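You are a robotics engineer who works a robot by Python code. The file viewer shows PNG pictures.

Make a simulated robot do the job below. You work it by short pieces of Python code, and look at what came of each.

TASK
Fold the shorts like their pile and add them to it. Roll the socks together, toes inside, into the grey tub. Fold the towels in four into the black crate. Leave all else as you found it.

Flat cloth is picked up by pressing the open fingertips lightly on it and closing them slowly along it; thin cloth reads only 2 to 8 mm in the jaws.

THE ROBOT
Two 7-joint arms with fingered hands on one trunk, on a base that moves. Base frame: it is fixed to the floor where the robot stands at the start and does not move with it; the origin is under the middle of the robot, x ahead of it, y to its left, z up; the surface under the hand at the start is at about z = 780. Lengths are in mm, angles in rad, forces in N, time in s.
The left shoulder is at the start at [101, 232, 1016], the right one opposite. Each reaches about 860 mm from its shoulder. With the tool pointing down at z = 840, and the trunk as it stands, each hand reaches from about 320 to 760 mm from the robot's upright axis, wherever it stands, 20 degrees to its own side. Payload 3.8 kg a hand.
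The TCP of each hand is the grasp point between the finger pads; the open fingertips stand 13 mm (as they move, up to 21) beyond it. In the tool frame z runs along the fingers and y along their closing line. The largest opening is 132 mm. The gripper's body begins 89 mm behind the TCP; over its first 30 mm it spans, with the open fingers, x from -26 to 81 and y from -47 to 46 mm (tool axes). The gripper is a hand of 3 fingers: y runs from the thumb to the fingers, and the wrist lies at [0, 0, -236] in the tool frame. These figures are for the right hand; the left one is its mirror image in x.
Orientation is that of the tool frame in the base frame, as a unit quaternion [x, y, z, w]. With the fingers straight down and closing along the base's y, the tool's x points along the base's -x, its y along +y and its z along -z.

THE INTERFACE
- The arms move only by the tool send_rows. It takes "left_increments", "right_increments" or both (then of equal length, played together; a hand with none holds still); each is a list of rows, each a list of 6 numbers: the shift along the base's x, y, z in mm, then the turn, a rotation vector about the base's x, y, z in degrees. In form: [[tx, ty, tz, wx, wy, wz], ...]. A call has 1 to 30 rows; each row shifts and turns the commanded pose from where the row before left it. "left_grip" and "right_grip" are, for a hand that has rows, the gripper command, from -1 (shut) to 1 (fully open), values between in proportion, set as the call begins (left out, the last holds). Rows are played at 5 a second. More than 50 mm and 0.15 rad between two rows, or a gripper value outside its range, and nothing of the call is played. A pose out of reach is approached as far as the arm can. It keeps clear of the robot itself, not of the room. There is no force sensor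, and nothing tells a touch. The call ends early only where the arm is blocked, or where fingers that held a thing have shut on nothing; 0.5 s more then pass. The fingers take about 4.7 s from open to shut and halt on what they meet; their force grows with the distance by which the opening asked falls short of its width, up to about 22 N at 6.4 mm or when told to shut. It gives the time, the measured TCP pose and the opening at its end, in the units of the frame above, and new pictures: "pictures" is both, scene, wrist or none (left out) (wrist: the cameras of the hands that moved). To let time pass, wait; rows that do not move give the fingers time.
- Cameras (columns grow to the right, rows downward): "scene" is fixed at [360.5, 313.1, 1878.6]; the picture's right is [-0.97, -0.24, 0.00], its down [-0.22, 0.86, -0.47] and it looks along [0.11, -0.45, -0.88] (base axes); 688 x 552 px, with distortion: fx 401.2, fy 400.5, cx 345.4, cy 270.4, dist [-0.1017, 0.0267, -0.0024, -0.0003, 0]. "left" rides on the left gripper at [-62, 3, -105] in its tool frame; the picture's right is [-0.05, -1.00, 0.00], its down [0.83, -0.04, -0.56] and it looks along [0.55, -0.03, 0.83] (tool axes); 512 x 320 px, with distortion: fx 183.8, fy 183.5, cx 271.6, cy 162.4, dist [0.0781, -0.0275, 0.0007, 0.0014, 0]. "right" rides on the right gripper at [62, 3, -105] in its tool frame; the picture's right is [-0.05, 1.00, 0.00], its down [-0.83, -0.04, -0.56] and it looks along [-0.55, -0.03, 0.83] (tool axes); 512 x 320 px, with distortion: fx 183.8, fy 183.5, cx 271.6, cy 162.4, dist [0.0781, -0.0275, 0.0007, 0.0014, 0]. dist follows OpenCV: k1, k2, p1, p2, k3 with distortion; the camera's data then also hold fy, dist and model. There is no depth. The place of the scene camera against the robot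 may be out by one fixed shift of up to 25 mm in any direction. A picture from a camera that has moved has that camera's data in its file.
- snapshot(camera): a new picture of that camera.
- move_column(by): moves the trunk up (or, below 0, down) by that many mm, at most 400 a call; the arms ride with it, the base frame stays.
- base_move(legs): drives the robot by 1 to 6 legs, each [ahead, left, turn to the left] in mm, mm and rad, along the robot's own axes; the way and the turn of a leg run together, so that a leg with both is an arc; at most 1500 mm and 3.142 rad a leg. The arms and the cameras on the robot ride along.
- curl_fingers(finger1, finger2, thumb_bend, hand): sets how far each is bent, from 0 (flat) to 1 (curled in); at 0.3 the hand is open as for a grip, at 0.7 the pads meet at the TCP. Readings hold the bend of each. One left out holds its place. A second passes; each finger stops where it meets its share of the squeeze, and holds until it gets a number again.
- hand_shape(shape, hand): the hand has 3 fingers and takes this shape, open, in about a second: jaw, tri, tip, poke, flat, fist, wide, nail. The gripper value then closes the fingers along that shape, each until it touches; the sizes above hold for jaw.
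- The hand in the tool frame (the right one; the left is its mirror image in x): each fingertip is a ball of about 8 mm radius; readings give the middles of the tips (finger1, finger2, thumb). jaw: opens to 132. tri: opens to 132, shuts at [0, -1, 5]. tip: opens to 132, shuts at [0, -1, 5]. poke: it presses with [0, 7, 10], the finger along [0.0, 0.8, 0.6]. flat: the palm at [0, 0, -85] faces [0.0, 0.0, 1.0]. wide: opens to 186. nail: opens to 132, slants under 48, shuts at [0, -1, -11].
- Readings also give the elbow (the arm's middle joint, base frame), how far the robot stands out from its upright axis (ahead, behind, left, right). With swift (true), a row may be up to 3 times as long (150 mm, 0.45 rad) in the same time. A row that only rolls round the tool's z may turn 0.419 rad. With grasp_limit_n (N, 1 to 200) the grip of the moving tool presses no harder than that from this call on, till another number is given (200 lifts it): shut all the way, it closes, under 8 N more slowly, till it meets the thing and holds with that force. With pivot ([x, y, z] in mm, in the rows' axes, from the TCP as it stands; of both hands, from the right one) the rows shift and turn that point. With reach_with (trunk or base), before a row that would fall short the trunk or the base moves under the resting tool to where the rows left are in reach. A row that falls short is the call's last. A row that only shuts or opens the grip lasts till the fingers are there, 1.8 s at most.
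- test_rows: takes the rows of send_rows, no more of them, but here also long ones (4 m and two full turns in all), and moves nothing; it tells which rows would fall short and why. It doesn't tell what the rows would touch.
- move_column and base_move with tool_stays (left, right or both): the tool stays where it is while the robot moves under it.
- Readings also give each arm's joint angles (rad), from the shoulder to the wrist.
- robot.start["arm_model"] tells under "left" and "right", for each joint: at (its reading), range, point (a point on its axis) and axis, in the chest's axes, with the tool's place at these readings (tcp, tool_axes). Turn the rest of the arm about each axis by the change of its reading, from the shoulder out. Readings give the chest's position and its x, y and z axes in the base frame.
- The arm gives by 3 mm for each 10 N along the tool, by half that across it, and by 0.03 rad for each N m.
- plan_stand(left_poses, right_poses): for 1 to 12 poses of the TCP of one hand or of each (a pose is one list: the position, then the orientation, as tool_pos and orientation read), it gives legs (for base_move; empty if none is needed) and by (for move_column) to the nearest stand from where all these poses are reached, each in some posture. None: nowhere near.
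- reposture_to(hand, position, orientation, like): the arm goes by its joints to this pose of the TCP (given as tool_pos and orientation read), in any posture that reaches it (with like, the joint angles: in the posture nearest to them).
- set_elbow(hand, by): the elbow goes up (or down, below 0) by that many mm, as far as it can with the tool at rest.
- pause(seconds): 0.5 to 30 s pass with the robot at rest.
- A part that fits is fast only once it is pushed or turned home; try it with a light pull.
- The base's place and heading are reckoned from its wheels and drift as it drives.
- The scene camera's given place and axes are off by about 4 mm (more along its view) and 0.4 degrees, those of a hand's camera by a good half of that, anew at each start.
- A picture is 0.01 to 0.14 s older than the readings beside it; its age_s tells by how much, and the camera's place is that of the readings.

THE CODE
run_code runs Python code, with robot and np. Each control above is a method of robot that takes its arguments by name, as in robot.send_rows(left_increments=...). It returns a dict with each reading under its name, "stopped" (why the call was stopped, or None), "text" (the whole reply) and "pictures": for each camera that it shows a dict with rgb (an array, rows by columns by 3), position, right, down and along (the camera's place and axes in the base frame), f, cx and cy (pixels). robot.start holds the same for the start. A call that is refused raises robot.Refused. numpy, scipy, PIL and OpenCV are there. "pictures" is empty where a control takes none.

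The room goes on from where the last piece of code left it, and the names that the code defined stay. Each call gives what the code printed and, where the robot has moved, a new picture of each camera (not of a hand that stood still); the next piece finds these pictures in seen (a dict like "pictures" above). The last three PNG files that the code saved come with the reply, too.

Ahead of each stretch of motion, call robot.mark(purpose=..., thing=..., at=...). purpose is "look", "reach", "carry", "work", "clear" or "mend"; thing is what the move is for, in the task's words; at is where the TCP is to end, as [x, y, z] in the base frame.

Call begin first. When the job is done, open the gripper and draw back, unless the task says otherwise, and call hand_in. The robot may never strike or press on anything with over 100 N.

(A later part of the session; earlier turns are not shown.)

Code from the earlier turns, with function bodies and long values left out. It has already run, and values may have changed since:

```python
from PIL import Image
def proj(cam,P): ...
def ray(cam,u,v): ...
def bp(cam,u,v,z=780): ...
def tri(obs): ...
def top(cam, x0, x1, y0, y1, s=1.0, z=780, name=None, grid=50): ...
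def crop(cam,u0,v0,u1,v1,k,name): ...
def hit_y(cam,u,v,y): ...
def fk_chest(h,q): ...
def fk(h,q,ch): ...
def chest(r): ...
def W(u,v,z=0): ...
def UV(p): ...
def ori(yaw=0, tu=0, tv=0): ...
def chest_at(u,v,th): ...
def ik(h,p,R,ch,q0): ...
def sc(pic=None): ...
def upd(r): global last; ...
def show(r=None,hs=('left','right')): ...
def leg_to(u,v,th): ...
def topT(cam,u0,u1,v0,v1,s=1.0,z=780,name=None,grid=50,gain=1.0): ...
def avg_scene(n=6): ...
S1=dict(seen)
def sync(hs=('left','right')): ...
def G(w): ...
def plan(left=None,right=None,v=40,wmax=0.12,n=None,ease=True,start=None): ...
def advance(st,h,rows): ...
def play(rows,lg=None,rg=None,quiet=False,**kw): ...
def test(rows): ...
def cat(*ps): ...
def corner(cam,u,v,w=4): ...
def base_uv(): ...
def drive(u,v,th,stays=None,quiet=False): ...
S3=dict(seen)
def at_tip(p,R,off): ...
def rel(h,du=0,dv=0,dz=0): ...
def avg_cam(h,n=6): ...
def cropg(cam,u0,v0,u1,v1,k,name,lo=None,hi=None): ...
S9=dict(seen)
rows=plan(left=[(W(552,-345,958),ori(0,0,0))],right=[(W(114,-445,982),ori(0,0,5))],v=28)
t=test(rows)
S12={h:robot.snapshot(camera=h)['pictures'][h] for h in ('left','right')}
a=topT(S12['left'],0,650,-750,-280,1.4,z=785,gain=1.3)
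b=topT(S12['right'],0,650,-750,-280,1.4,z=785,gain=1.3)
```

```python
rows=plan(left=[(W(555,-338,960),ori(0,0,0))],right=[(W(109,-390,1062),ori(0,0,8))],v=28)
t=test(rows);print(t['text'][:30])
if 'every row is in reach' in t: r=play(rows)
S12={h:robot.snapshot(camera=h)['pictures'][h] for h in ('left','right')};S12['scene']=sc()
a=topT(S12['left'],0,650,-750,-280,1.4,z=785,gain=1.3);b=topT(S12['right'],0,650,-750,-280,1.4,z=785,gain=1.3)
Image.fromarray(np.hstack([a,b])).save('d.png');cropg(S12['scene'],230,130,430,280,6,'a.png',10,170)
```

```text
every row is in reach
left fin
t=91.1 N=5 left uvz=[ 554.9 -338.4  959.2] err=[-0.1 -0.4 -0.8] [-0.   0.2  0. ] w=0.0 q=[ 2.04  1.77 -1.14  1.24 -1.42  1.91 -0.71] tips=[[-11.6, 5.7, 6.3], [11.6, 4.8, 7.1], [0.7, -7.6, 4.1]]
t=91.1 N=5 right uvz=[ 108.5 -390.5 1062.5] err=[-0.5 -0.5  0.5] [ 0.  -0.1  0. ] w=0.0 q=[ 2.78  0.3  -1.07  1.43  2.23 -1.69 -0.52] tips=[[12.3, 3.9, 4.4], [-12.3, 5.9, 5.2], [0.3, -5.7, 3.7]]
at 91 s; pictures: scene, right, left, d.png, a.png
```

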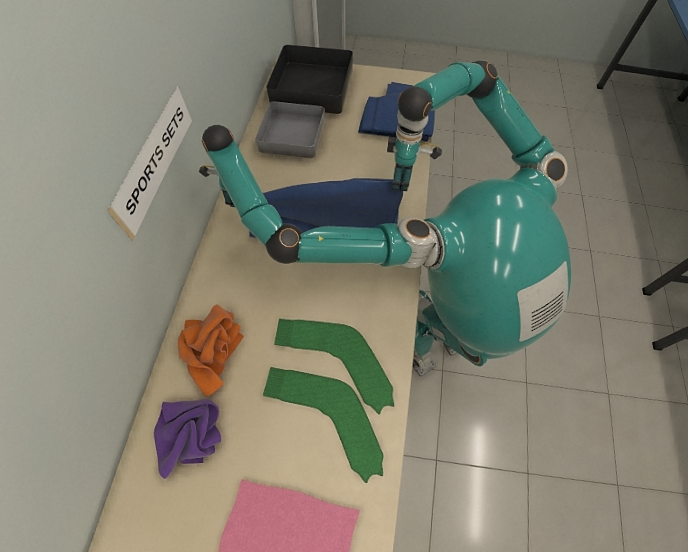

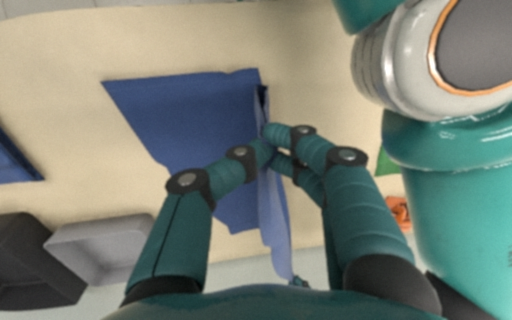

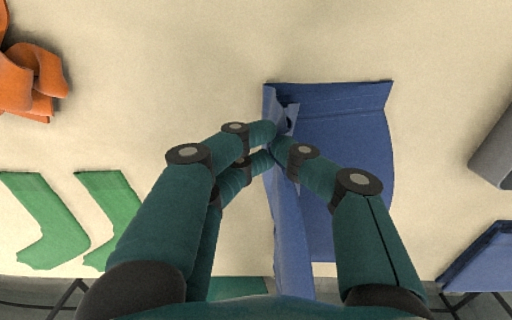

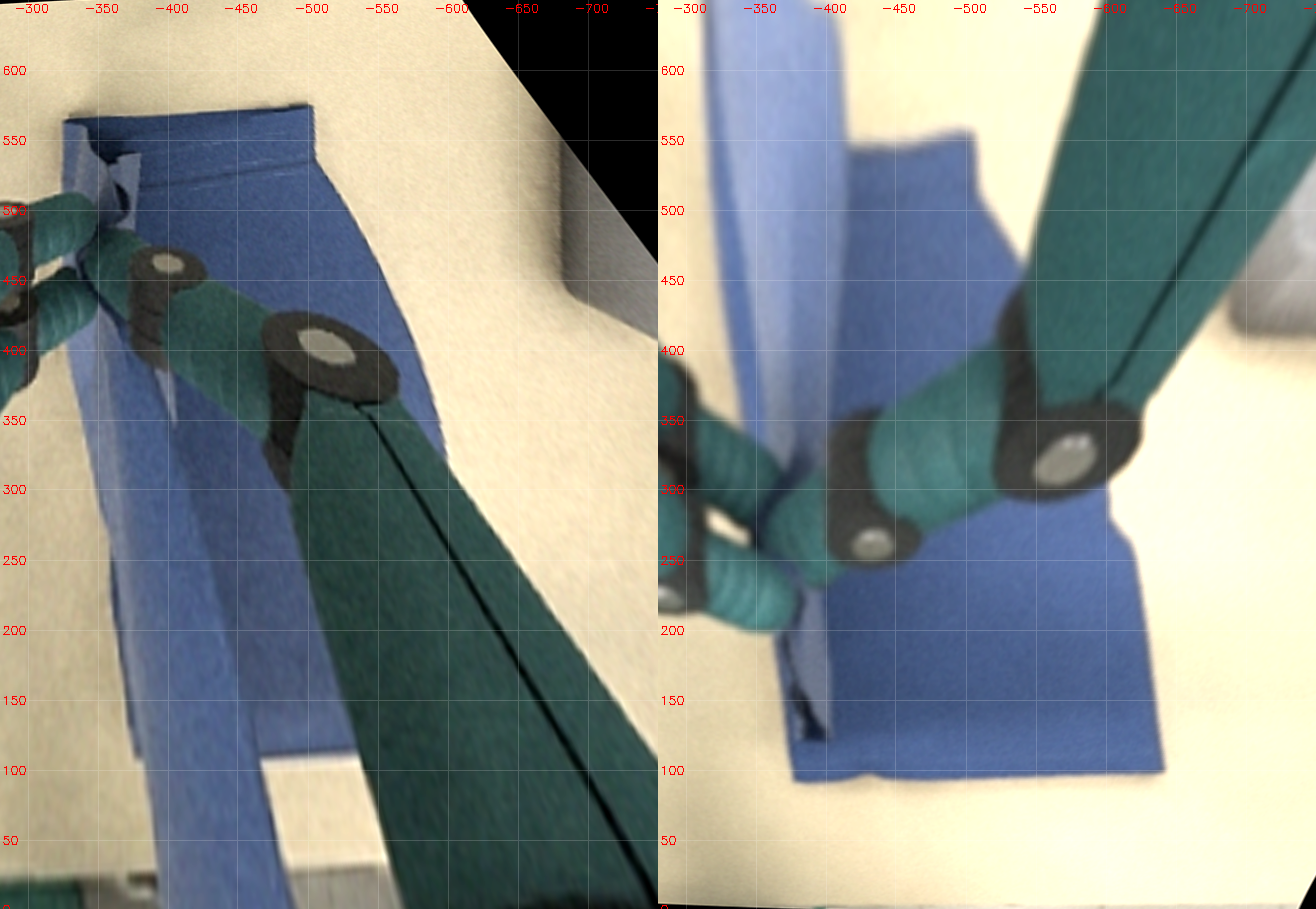

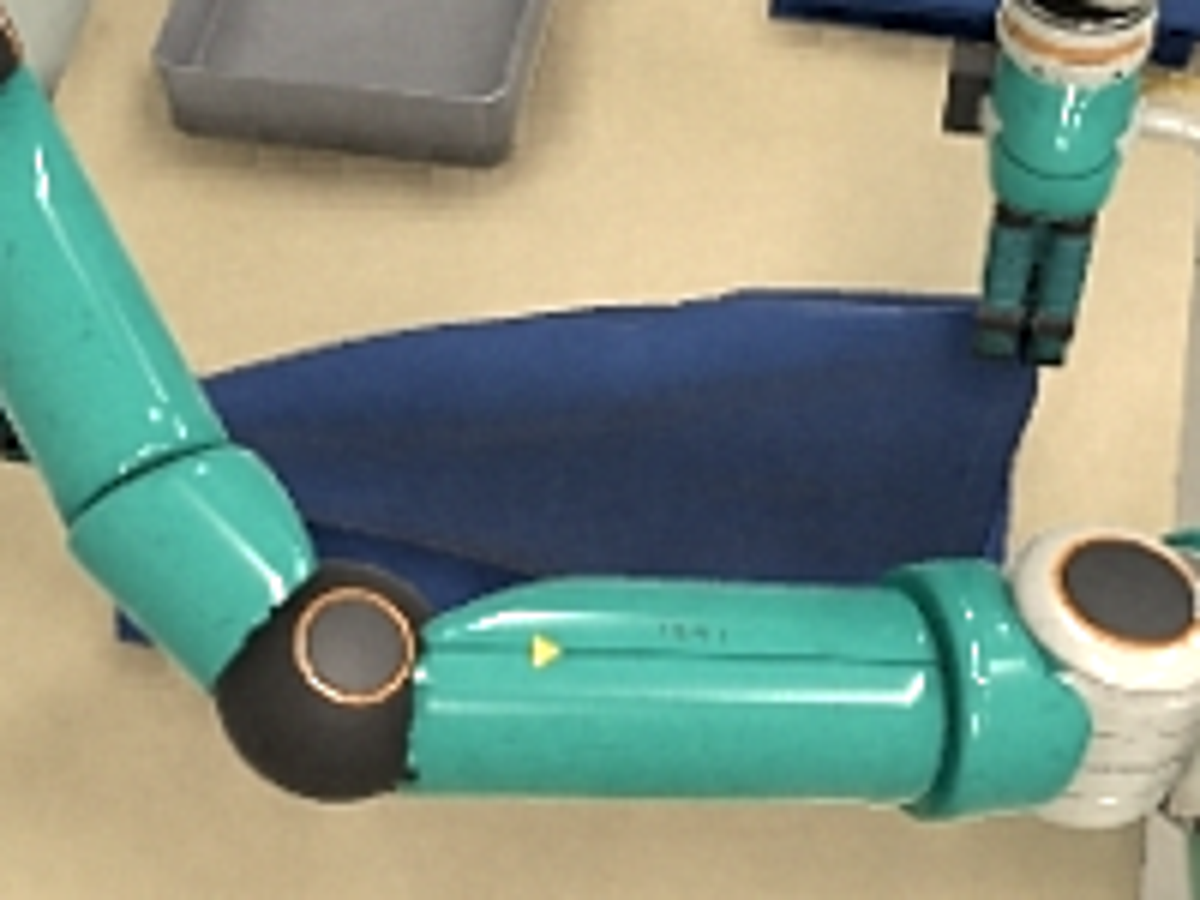

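```python
robot.mark(purpose='mend',thing='shorts',at=W(555,-489,801).tolist())
rows=plan(left=[(W(554,-336,962),ori(0,0,0)),(W(555,-352,945),ori(0,0,2)),(W(555,-425,872),ori(0,2,6)),(W(555,-489,801),ori(0,3,10))],
          right=[(W(102,-378,1074),ori(0,0,8)),(W(105,-405,1035),ori(0,0,8)),(W(109,-522,915),ori(0,0,8)),(W(116,-626,803),ori(0,0,8))],v=28)
t=test(rows);print(t['text'][:30])
if 'every row is in reach' in t: r=play(rows)
cropg(sc(),230,130,430,280,6,'a.png',10,170)
```

```text
every row is in reach
left fin
t=95.3 N=16 left uvz=[ 554.3 -488.5  800.9] err=[-0.7  0.5 -0.1] [-0.  -0.2  0. ] w=0.0 q=[ 1.93  1.32 -1.31  1.11 -1.58  1.68 -0.48] tips=[[-11.6, 5.7, 6.3], [11.6, 4.8, 7.1], [0.7, -7.6, 4.1]]
t=95.3 N=16 right uvz=[ 115.4 -626.4  804.2] err=[-0.6 -0.4  1.2] [-0.2  0.1 -0.1] w=0.0 q=[ 2.19  0.74 -1.39  1.83  1.8  -1.42 -0.87] tips=[[12.3, 3.9, 4.4], [-12.3, 5.9, 5.2], [0.3, -5.7, 3.7]]
at 95 s; pictures: scene, right, left, a.png
```

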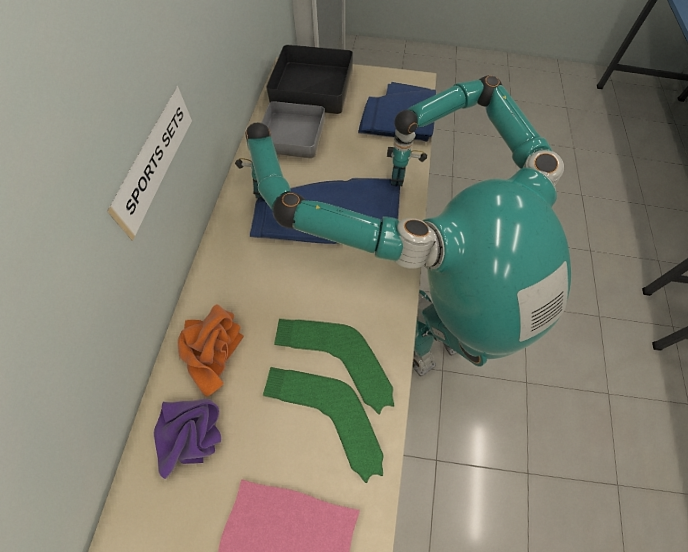

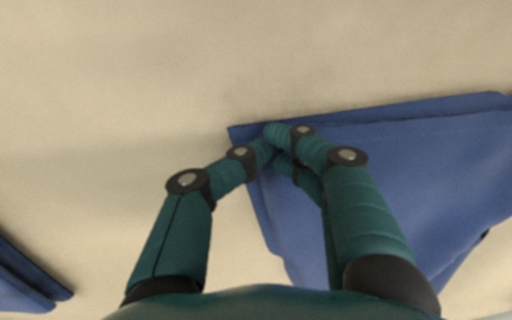

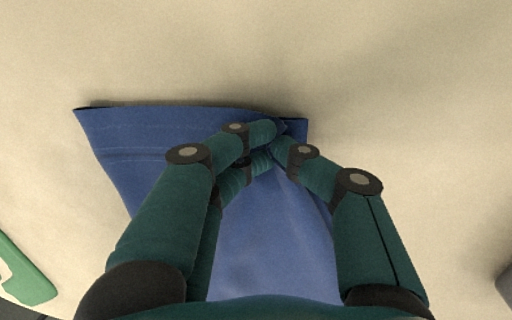

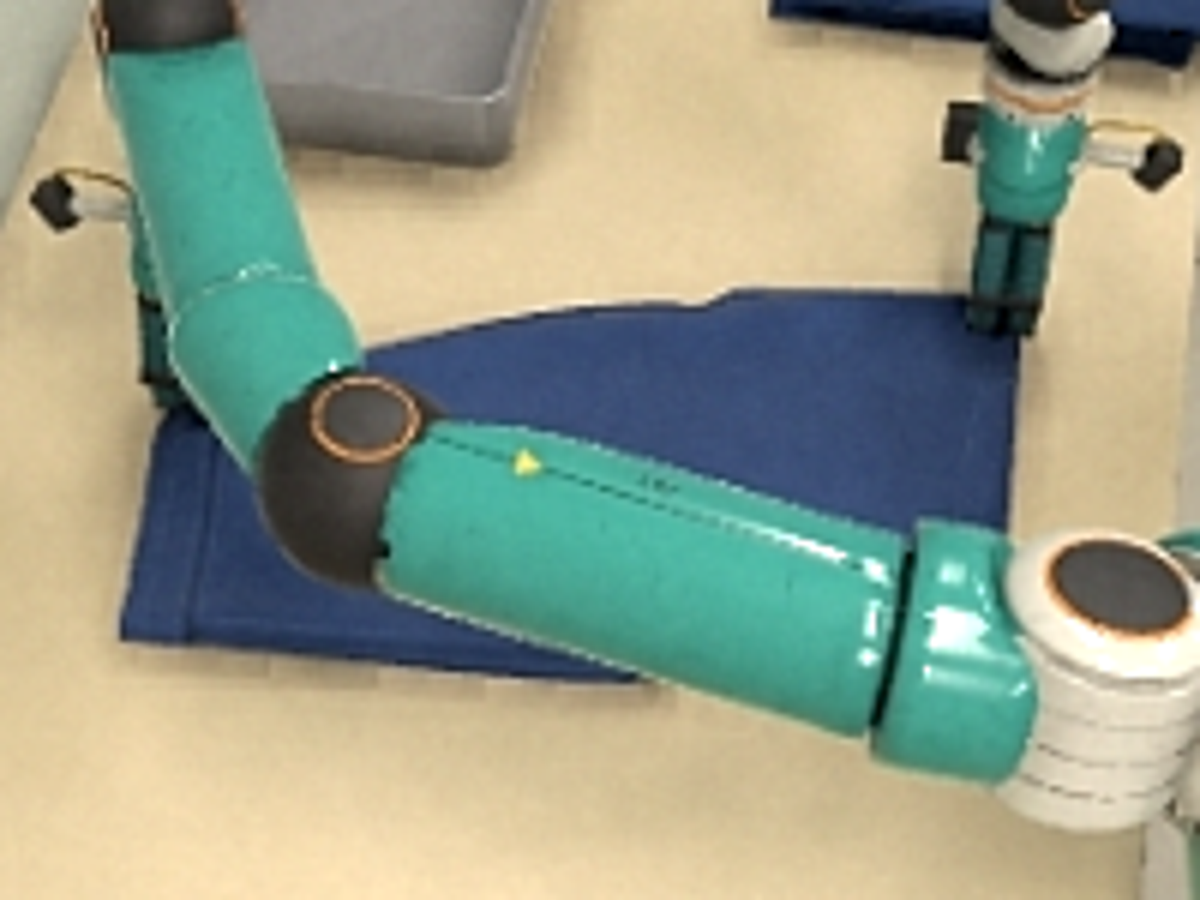

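```python
robot.mark(purpose='clear',thing='shorts',at=W(540,-490,880).tolist())
r=play(plan(left=[rel('left',0,0,6)],right=[rel('right',0,0,6)],n=2,ease=False),lg=30,rg=30)
r=play(plan(left=[rel('left',0,-3,35),(W(500,-470,890),ori(0))],right=[rel('right',0,-3,35),(W(135,-630,890),ori(0))],v=30),lg=56,rg=56)
S13={h:robot.snapshot(camera=h)['pictures'][h] for h in ('left','right')};S13['scene']=sc()
a=topT(S13['left'],0,650,-750,-280,1.4,z=785,gain=1.3);b=topT(S13['right'],0,650,-750,-280,1.4,z=785,gain=1.3);c=topT(S13['scene'],0,650,-750,-280,1.4,z=785,gain=1.8)
Image.fromarray(np.hstack([a,b,c])).save('d.png')
ims=[topT(c_,-60,360,-1230,-780,1.5,z=808,gain=g) for c_,g in ((S9['right'],1.4),(S1['scene'],1.9),(S3['right'],1.4))]
Image.fromarray(np.hstack(ims)).save('e.png')
```

```text
t=96.2 N=2 left uvz=[ 554.6 -488.9  806.2] err=[-0.4  0.1 -0.8] [-0.1 -0.2  0. ] w=31.2 q=[ 1.94  1.32 -1.31  1.11 -1.58  1.69 -0.48] tips=[[-12.4, 22.8, 5.4], [12.9, 22.8, 5.2], [-0.2, -25.2, 4.1]]
t=96.2 N=2 right uvz=[ 115.2 -626.4  809.4] err=[-0.8 -0.4  0.4] [-0.2  0.1 -0.2] w=31.7 q=[ 2.2   0.74 -1.38  1.83  1.81 -1.42 -0.87] tips=[[12.6, 22.6, 4.6], [-11.2, 23.5, 5.7], [-0.5, -24.6, 3.7]]
t=97.9 N=6 left uvz=[ 499.4 -469.9  889.2] err=[-0.6  0.1 -0.8] [-0.1 -0.2 -0.1] w=55.4 q=[ 1.98  1.57 -1.18  1.44 -1.4   1.74 -0.35] tips=[[-11.9, 36.0, 4.9], [11.6, 36.0, 5.0], [-0.2, -37.3, 3.7]]
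t=97.9 N=6 right uvz=[ 134.4 -630.1  890.5] err=[-0.6 -0.1  0.5] [ 0.  -0.  -0.1] w=55.2 q=[ 2.38  0.67 -1.34  1.71  1.88 -1.59 -0.86] tips=[[12.4, 35.9, 5.3], [-11.8, 36.1, 5.0], [-0.2, -37.0, 4.2]]
at 98 s; pictures: scene, right, left, d.png
```

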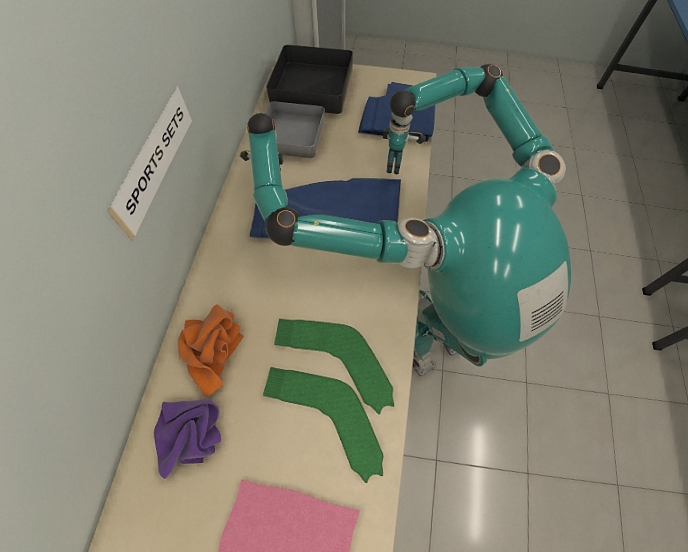

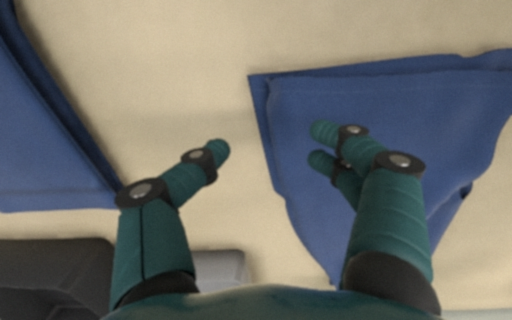

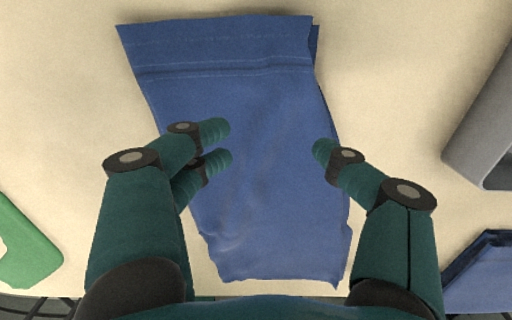

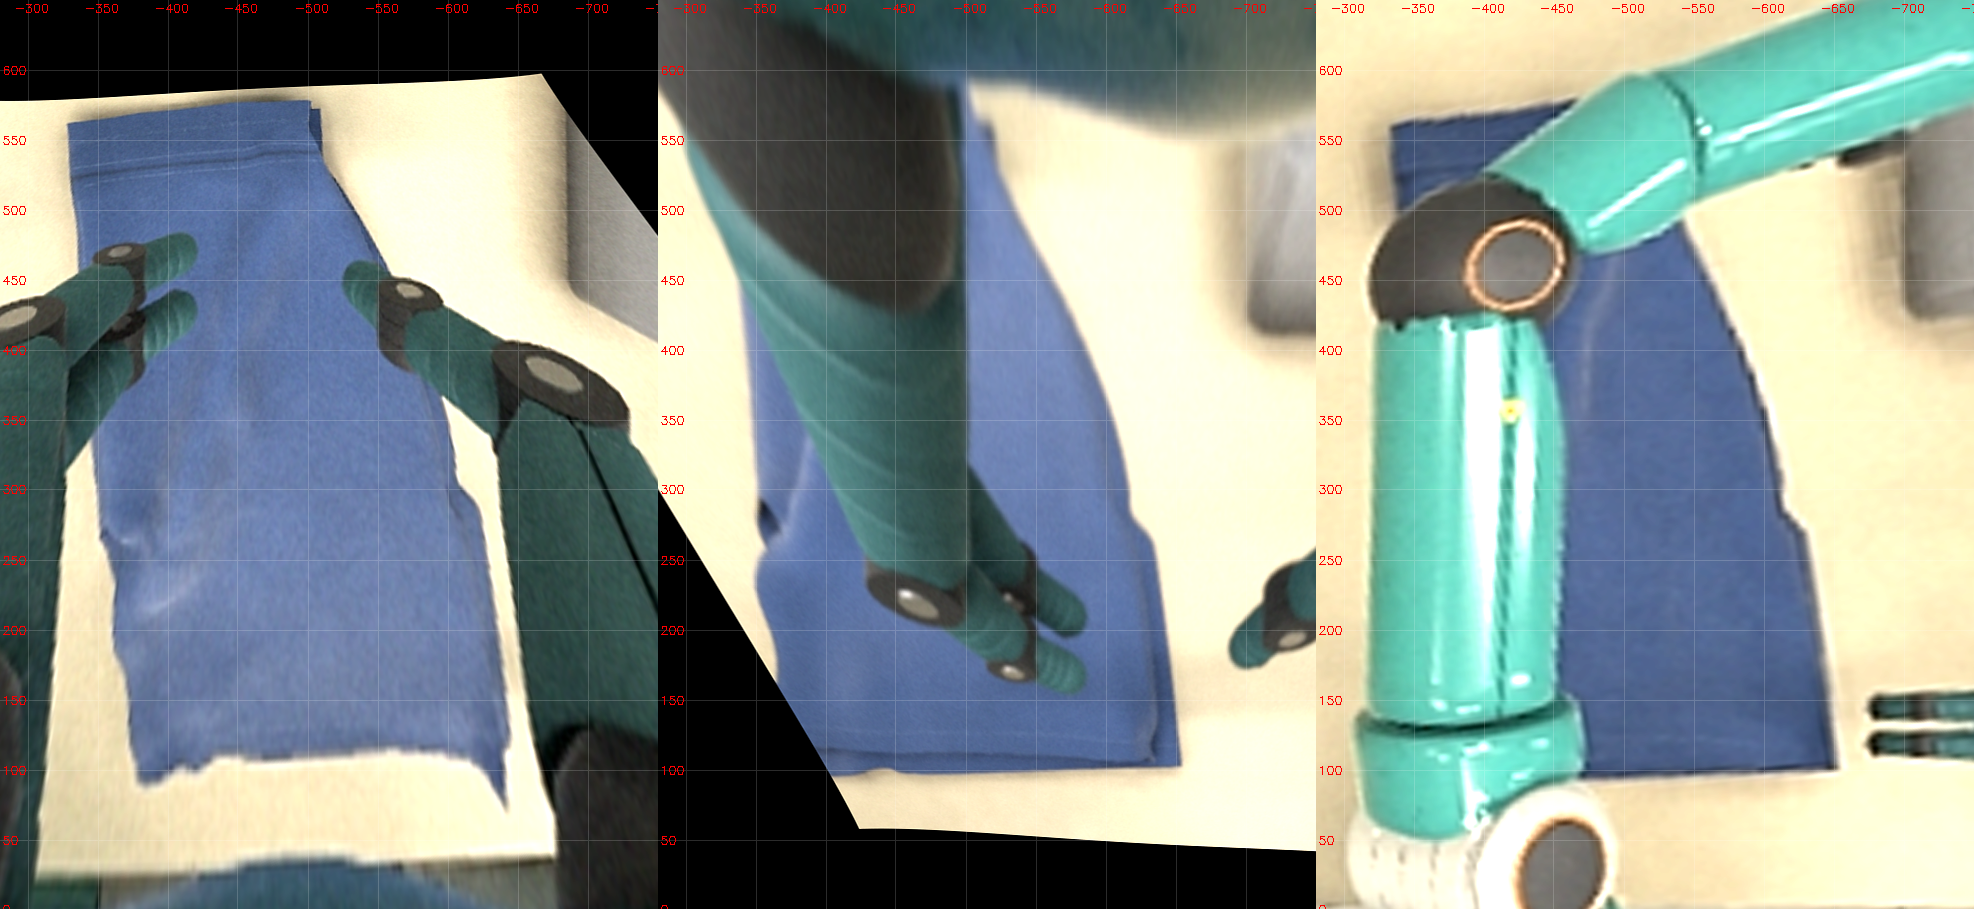

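View /workdir/runs/start0/e.png

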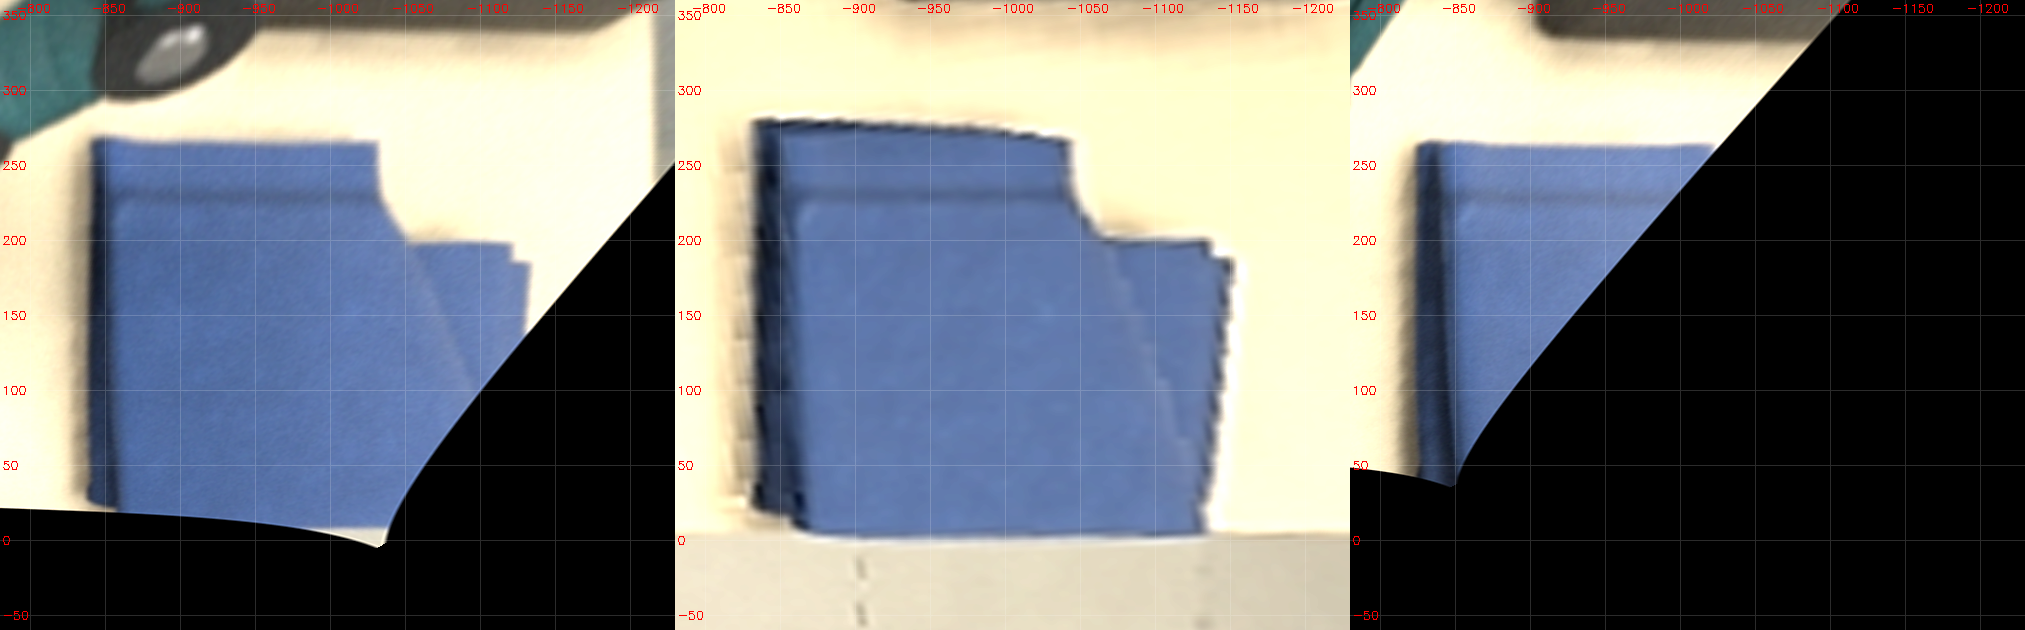

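```python
robot.mark(purpose='reach',thing='shorts',at=W(310,-378,795).tolist())
rows=plan(left=[(W(315,-378,860),ori(93.5))],right=[(W(280,-585,860),ori(93.5))],v=35,wmax=.14)
t=test(rows);print(t['text'][:30],len(rows['left']))
if 'every row is in reach' in t:
    r=play(rows)
    r=drive(-195,-480,0,stays='both')
```

```text
every row is in reach
left fin 14
t=101.3 N=14 left uvz=[ 314.5 -377.9  859.5] err=[-0.5  0.1 -0.5] [-0.2 -0.3 -0.2] w=55.4 q=[ 1.85  2.02 -1.11  2.33 -1.23  1.5   1.72] tips=[[-11.9, 36.0, 4.9], [11.6, 36.0, 5.0], [-0.2, -37.3, 3.7]]
t=101.3 N=14 right uvz=[ 280.1 -585.5  860.6] err=[ 0.1 -0.5  0.6] [-0.   0.2  0.2] w=55.2 q=[ 2.36  0.14 -1.29  0.9   1.7  -1.66 -2.78] tips=[[12.4, 35.9, 5.3], [-11.8, 36.1, 5.0], [-0.2, -37.0, 4.2]]
t 108.9 stopped None base [-196.6 -482.    -1.4] chest z 1003.9
   left [ 315.5 -392.2  859.8] 55.4 [ 2.12  1.02 -1.21  1.78 -1.4   1.69  1.32]
   right [ 275.1 -599.2  860.5] 55.2 [ 2.18  1.09 -1.29  1.93  1.8  -1.61 -1.86]
at 109 s; pictures: scene, right, left
```

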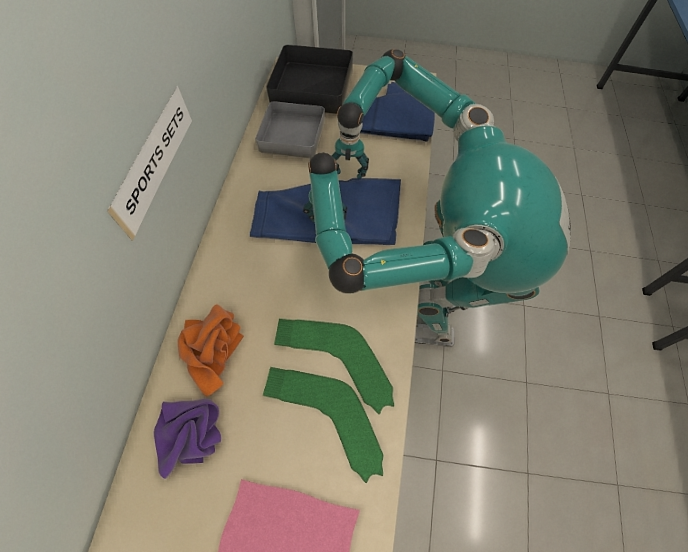

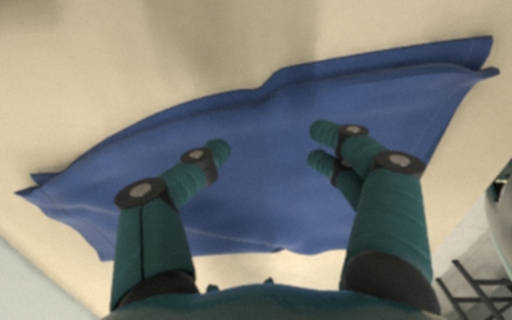

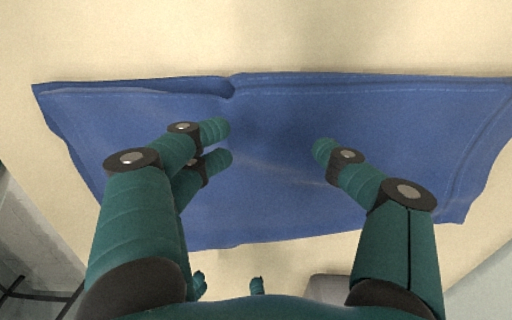

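```python
def views(u0,u1,v0,v1,s,z=785,name='d.png',cams=('left','right','scene'),gains=dict(left=1.2,right=1.3,scene=1.7)):
    D={}
    for h in cams: D[h]=sc() if h=='scene' else robot.snapshot(camera=h)['pictures'][h]
    Image.fromarray(np.hstack([topT(D[h],u0,u1,v0,v1,s,z=z,gain=gains[h]) for h in cams])).save(name)
    return D
S14=views(50,650,-720,-280,1.5,z=787)
```

```text
at 109 s; pictures: d.png
```

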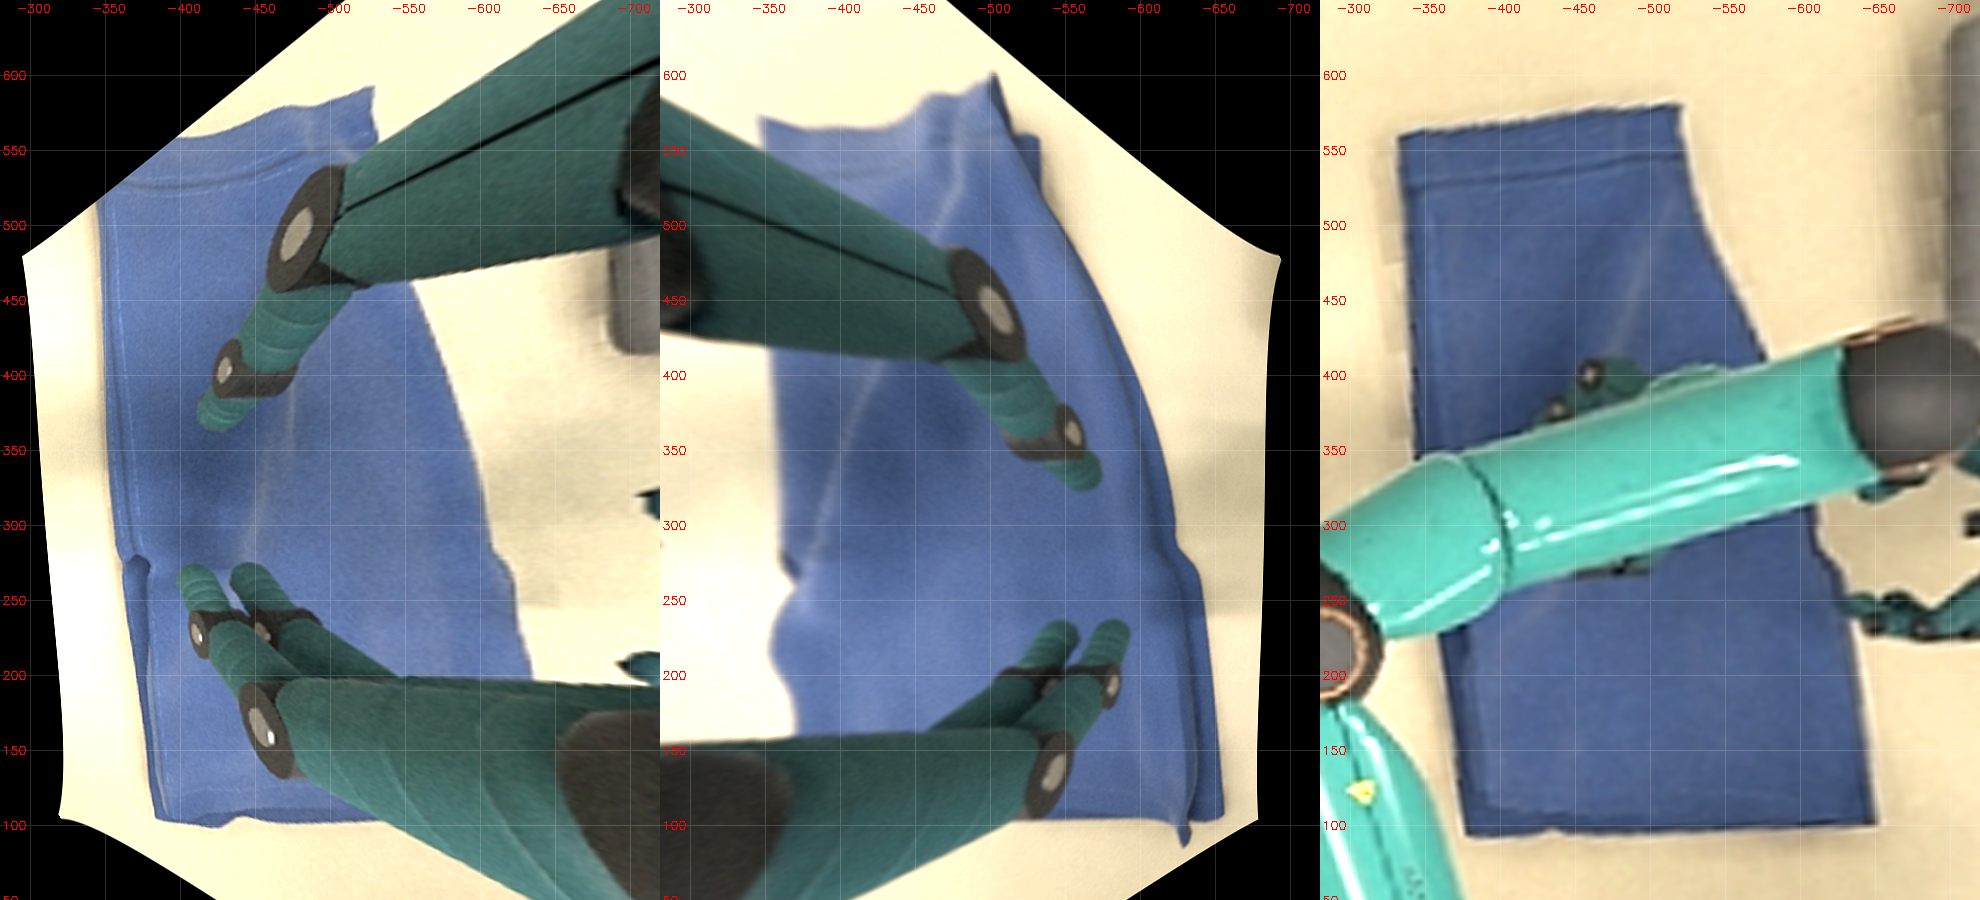

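```python
rows=plan(left=[(W(313,-384,820),ori(93.5)),(W(313,-384,794),ori(93.5))],right=[(W(322,-586,820),ori(93.5)),(W(325,-585,796.5),ori(93.5))],v=22)
r=play(rows)
```

```text
t=110.6 N=6 left uvz=[ 312.1 -384.1  794.6] err=[-0.9 -0.1  0.6] [ 0.2  0.  -0. ] w=55.4 q=[ 2.    1.03 -1.25  1.84 -1.51  1.59  1.35] tips=[[-11.9, 36.0, 4.9], [11.6, 36.0, 5.0], [-0.2, -37.3, 3.7]]
t=110.6 N=6 right uvz=[ 324.7 -585.   798.2] err=[-0.3  0.   1.7] [-0.   0.2 -0.1] w=55.7 q=[ 2.08  0.96 -1.34  1.73  1.66 -1.55 -2.  ] tips=[[12.4, 35.9, 5.3], [-11.8, 36.1, 5.0], [-0.2, -37.0, 4.2]]
at 111 s; pictures: scene, right, left
```

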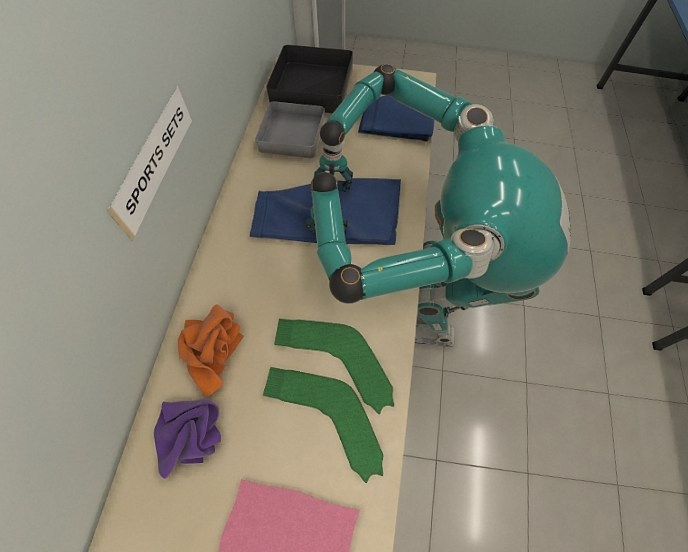

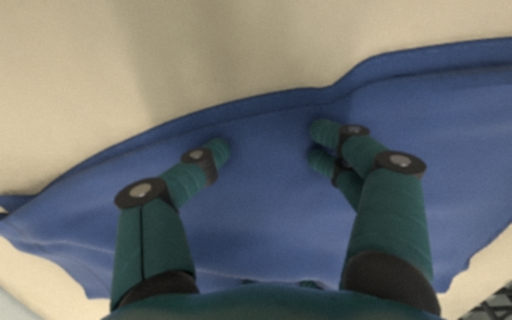

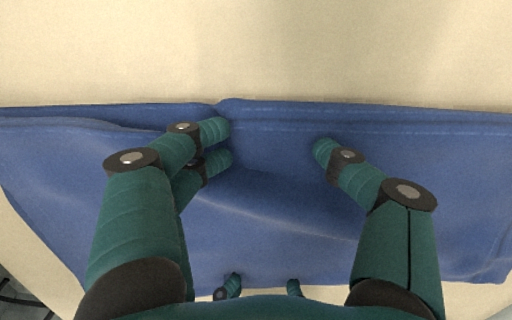

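```python
robot.mark(purpose='work',thing='shorts',at=W(313,-384,792).tolist())
r=play(plan(left=[rel('left',0,0,-2)],right=[rel('right',0,0,-.3)],n=1),quiet=True)
r=play({h:np.zeros((10,6)) for h in ('left','right')},lg=0,rg=0)
```

```text
t=116.3 N=10 left uvz=[ 312.4 -384.4  794.4] err=[-0.6 -0.4  2.4] [ 0.  -0.2 -0. ] w=1.3 q=[ 2.    1.03 -1.25  1.84 -1.51  1.58  1.35] tips=[[-12.1, 8.0, 6.3], [11.2, 6.2, 4.6], [-0.1, -12.5, 4.0]]
t=116.3 N=10 right uvz=[ 324.3 -584.4  799.2] err=[-0.7  0.6  3. ] [ 0.1  0.1 -0.1] w=4.6 q=[ 2.08  0.96 -1.33  1.73  1.67 -1.55 -1.99] tips=[[12.3, 10.4, 5.9], [-12.0, 11.6, 5.7], [0.5, -11.7, 4.1]]
at 116 s; pictures: scene, right, left
```

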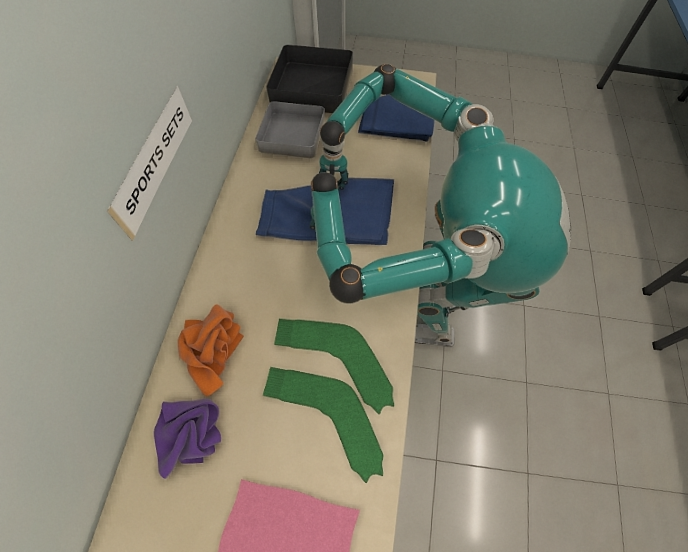

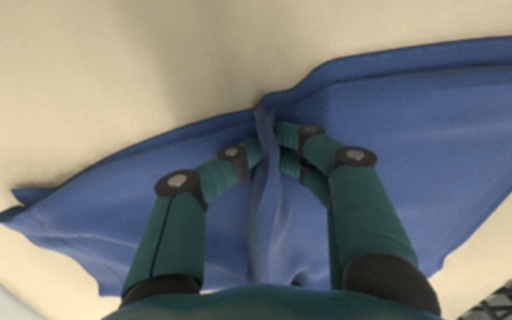

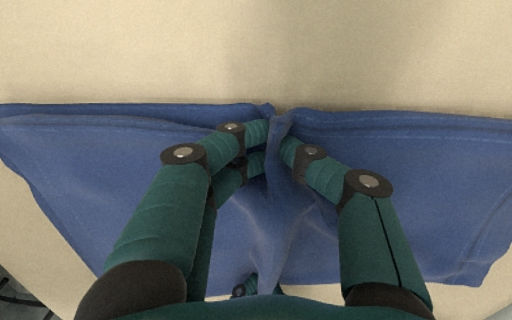

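```python
robot.mark(purpose='work',thing='shorts',at=W(300,-382,1090).tolist())
rows=plan(left=[(W(313,-383,890),ori(93))],right=[(W(322,-586,894),ori(93))],v=25)
r=play(rows)
cropg(sc(),230,130,430,280,5,'a.png',10,170)
```

```text
t=118.0 N=6 left uvz=[ 312.4 -383.2  889.9] err=[-0.6 -0.2 -0.1] [0. 0. 0.] w=1.1 q=[ 2.14  1.04 -1.16  1.78 -1.36  1.74  1.33] tips=[[-12.2, 6.9, 6.1], [11.2, 6.2, 4.6], [-0.1, -12.5, 4.0]]
t=118.0 N=6 right uvz=[ 321.4 -585.9  894.4] err=[-0.6  0.1  0.4] [ 0.1  0.1 -0.2] w=4.4 q=[ 2.24  0.99 -1.27  1.68  1.81 -1.69 -2.  ] tips=[[12.4, 8.8, 6.3], [-12.0, 11.6, 5.7], [-0.4, -11.2, 4.0]]
at 118 s; pictures: scene, right, left, a.png
```

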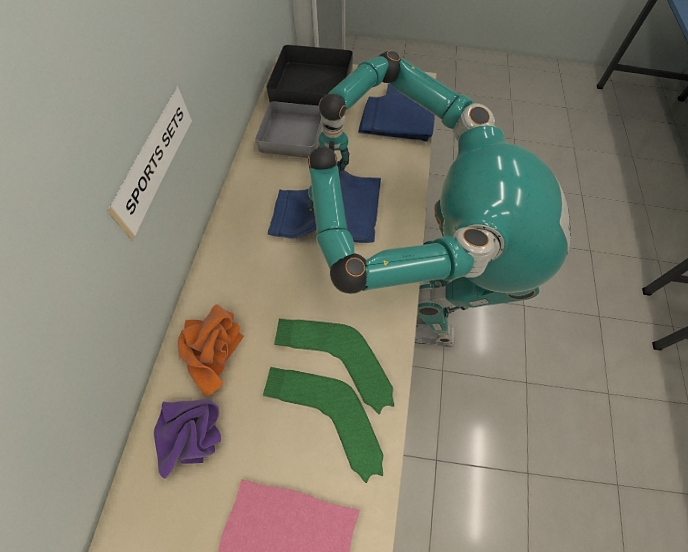

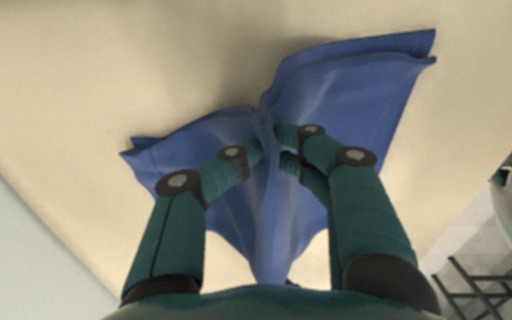

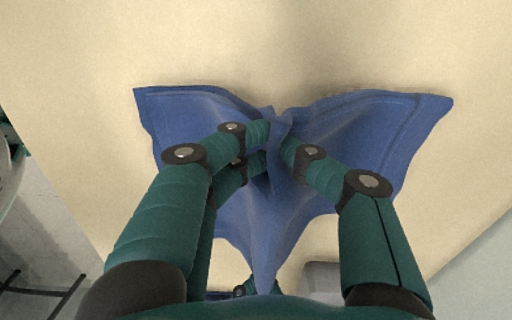

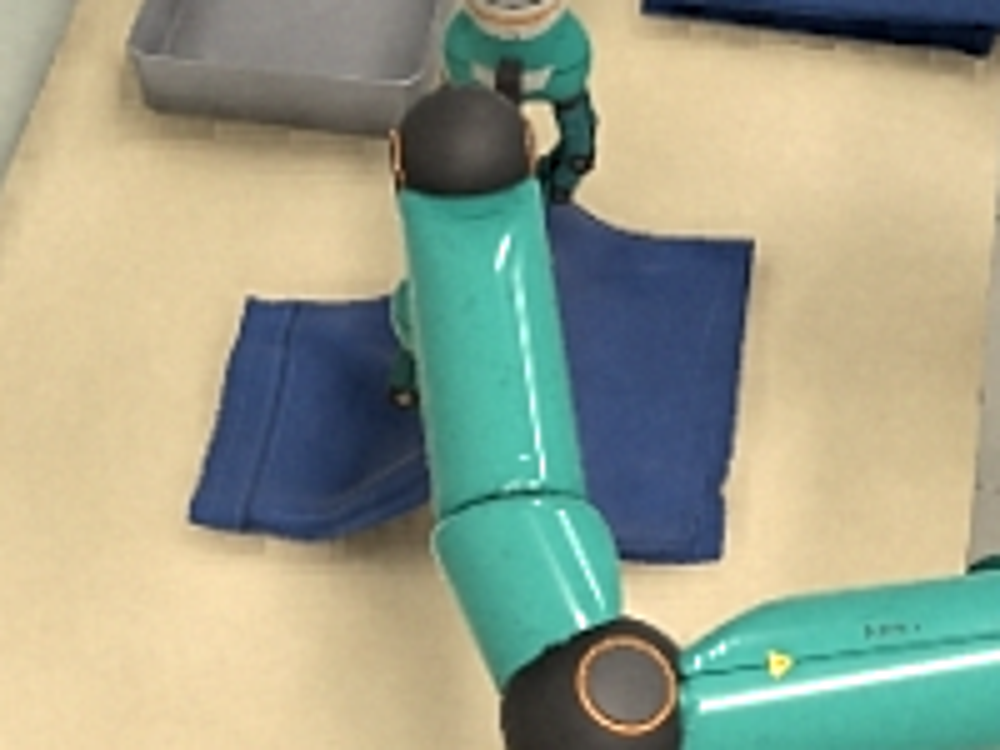

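```python
robot.mark(purpose='carry',thing='shorts',at=W(20,-885,830).tolist())
rows=plan(left=[(W(340,-383,1085),ori(88.6,18))],right=[(W(335,-587,1089),ori(88.6,18))],v=35)
t=test(rows);print(t['text'][:30])
if 'every row is in reach' in t:
    r=play(rows)
    cropg(sc(),230,90,430,280,5,'a.png',10,170)
```

```text
every row is in reach
left fin
t=120.1 N=8 left uvz=[ 340.  -383.6 1085.2] err=[ 0.  -0.6  0.2] [ 0.4  0.1 -0.1] w=1.3 q=[ 2.59  1.05 -1.22  1.57 -1.35  1.87  1.14] tips=[[-12.0, 7.4, 5.0], [11.2, 6.2, 4.6], [-0.1, -12.5, 4.0]]
t=120.1 N=8 right uvz=[ 334.7 -587.1 1088.8] err=[-0.3 -0.1 -0.2] [ 0.2 -0.1 -0.1] w=4.4 q=[ 2.58  1.   -1.18  1.54  1.78 -1.87 -1.98] tips=[[12.2, 9.1, 5.1], [-12.0, 11.6, 5.7], [0.1, -12.0, 4.3]]
at 120 s; pictures: scene, right, left, a.png
```

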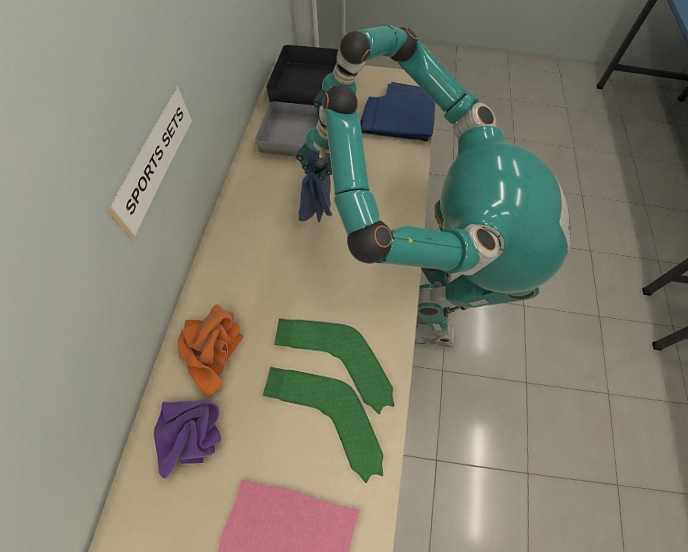

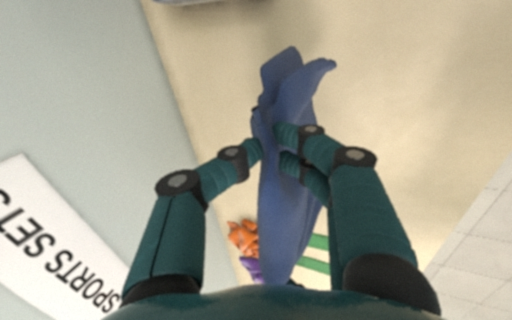

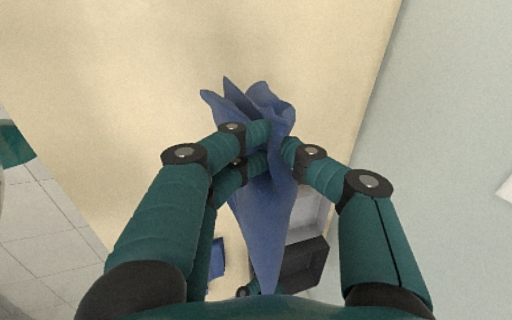

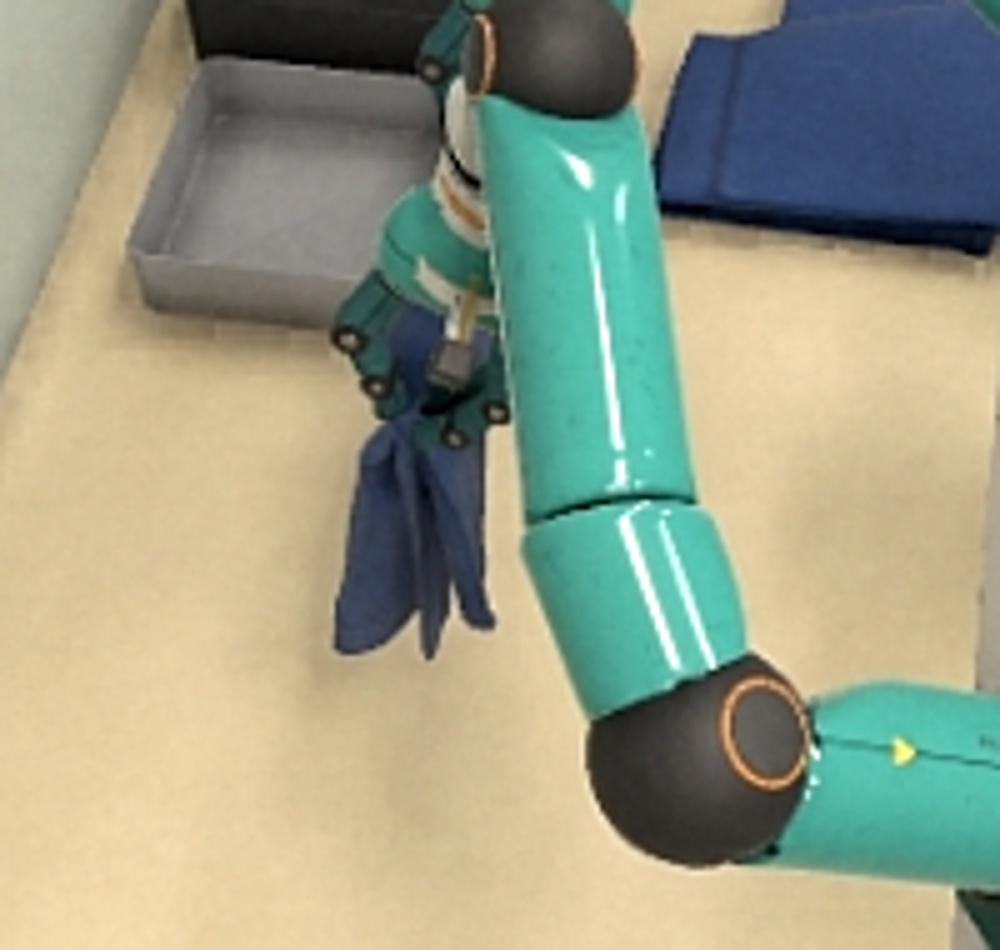

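```python
r=drive(-410,-985,0)
rows=plan(left=[(W(262,-884,1092),ori(90,26))],right=[(W(262,-1090,1095),ori(90,26))],v=30)
t=test(rows);print(t['text'][:30])
if 'every row is in reach' in t: r=play(rows)
S15=views(-100,420,-1250,-750,1.3,z=807)
cropg(S15['scene'],300,0,480,180,6,'a.png',10,170)
```

```text
t 129.6 stopped None base [-415.3 -986.8   -0.3] chest z 1004.3
   left [ 120.7 -876.8 1084.6] 1.3 [ 2.59  1.05 -1.22  1.58 -1.35  1.87  1.14]
   right [  120.7 -1080.6  1089. ] 4.4 [ 2.58  1.   -1.18  1.54  1.78 -1.87 -1.98]
every row is in reach
left fin
t=131.8 N=7 left uvz=[ 262.4 -884.1 1091.2] err=[ 0.4 -0.1 -0.8] [ 0.1 -0.  -0.1] w=1.3 q=[ 2.56  0.83 -1.28  1.06 -1.61  1.7   0.78] tips=[[-12.0, 7.4, 5.0], [11.2, 6.2, 4.6], [-0.1, -12.5, 4.0]]
t=131.8 N=7 right uvz=[  262.1 -1090.   1094.8] err=[ 0.1 -0.  -0.2] [0.1 0.2 0.1] w=4.4 q=[ 2.55  0.81 -1.25  1.03  1.52 -1.71 -2.37] tips=[[12.2, 9.1, 5.1], [-12.0, 11.6, 5.7], [0.1, -12.0, 4.3]]
at 132 s; pictures: scene, right, left, d.png, a.png
```

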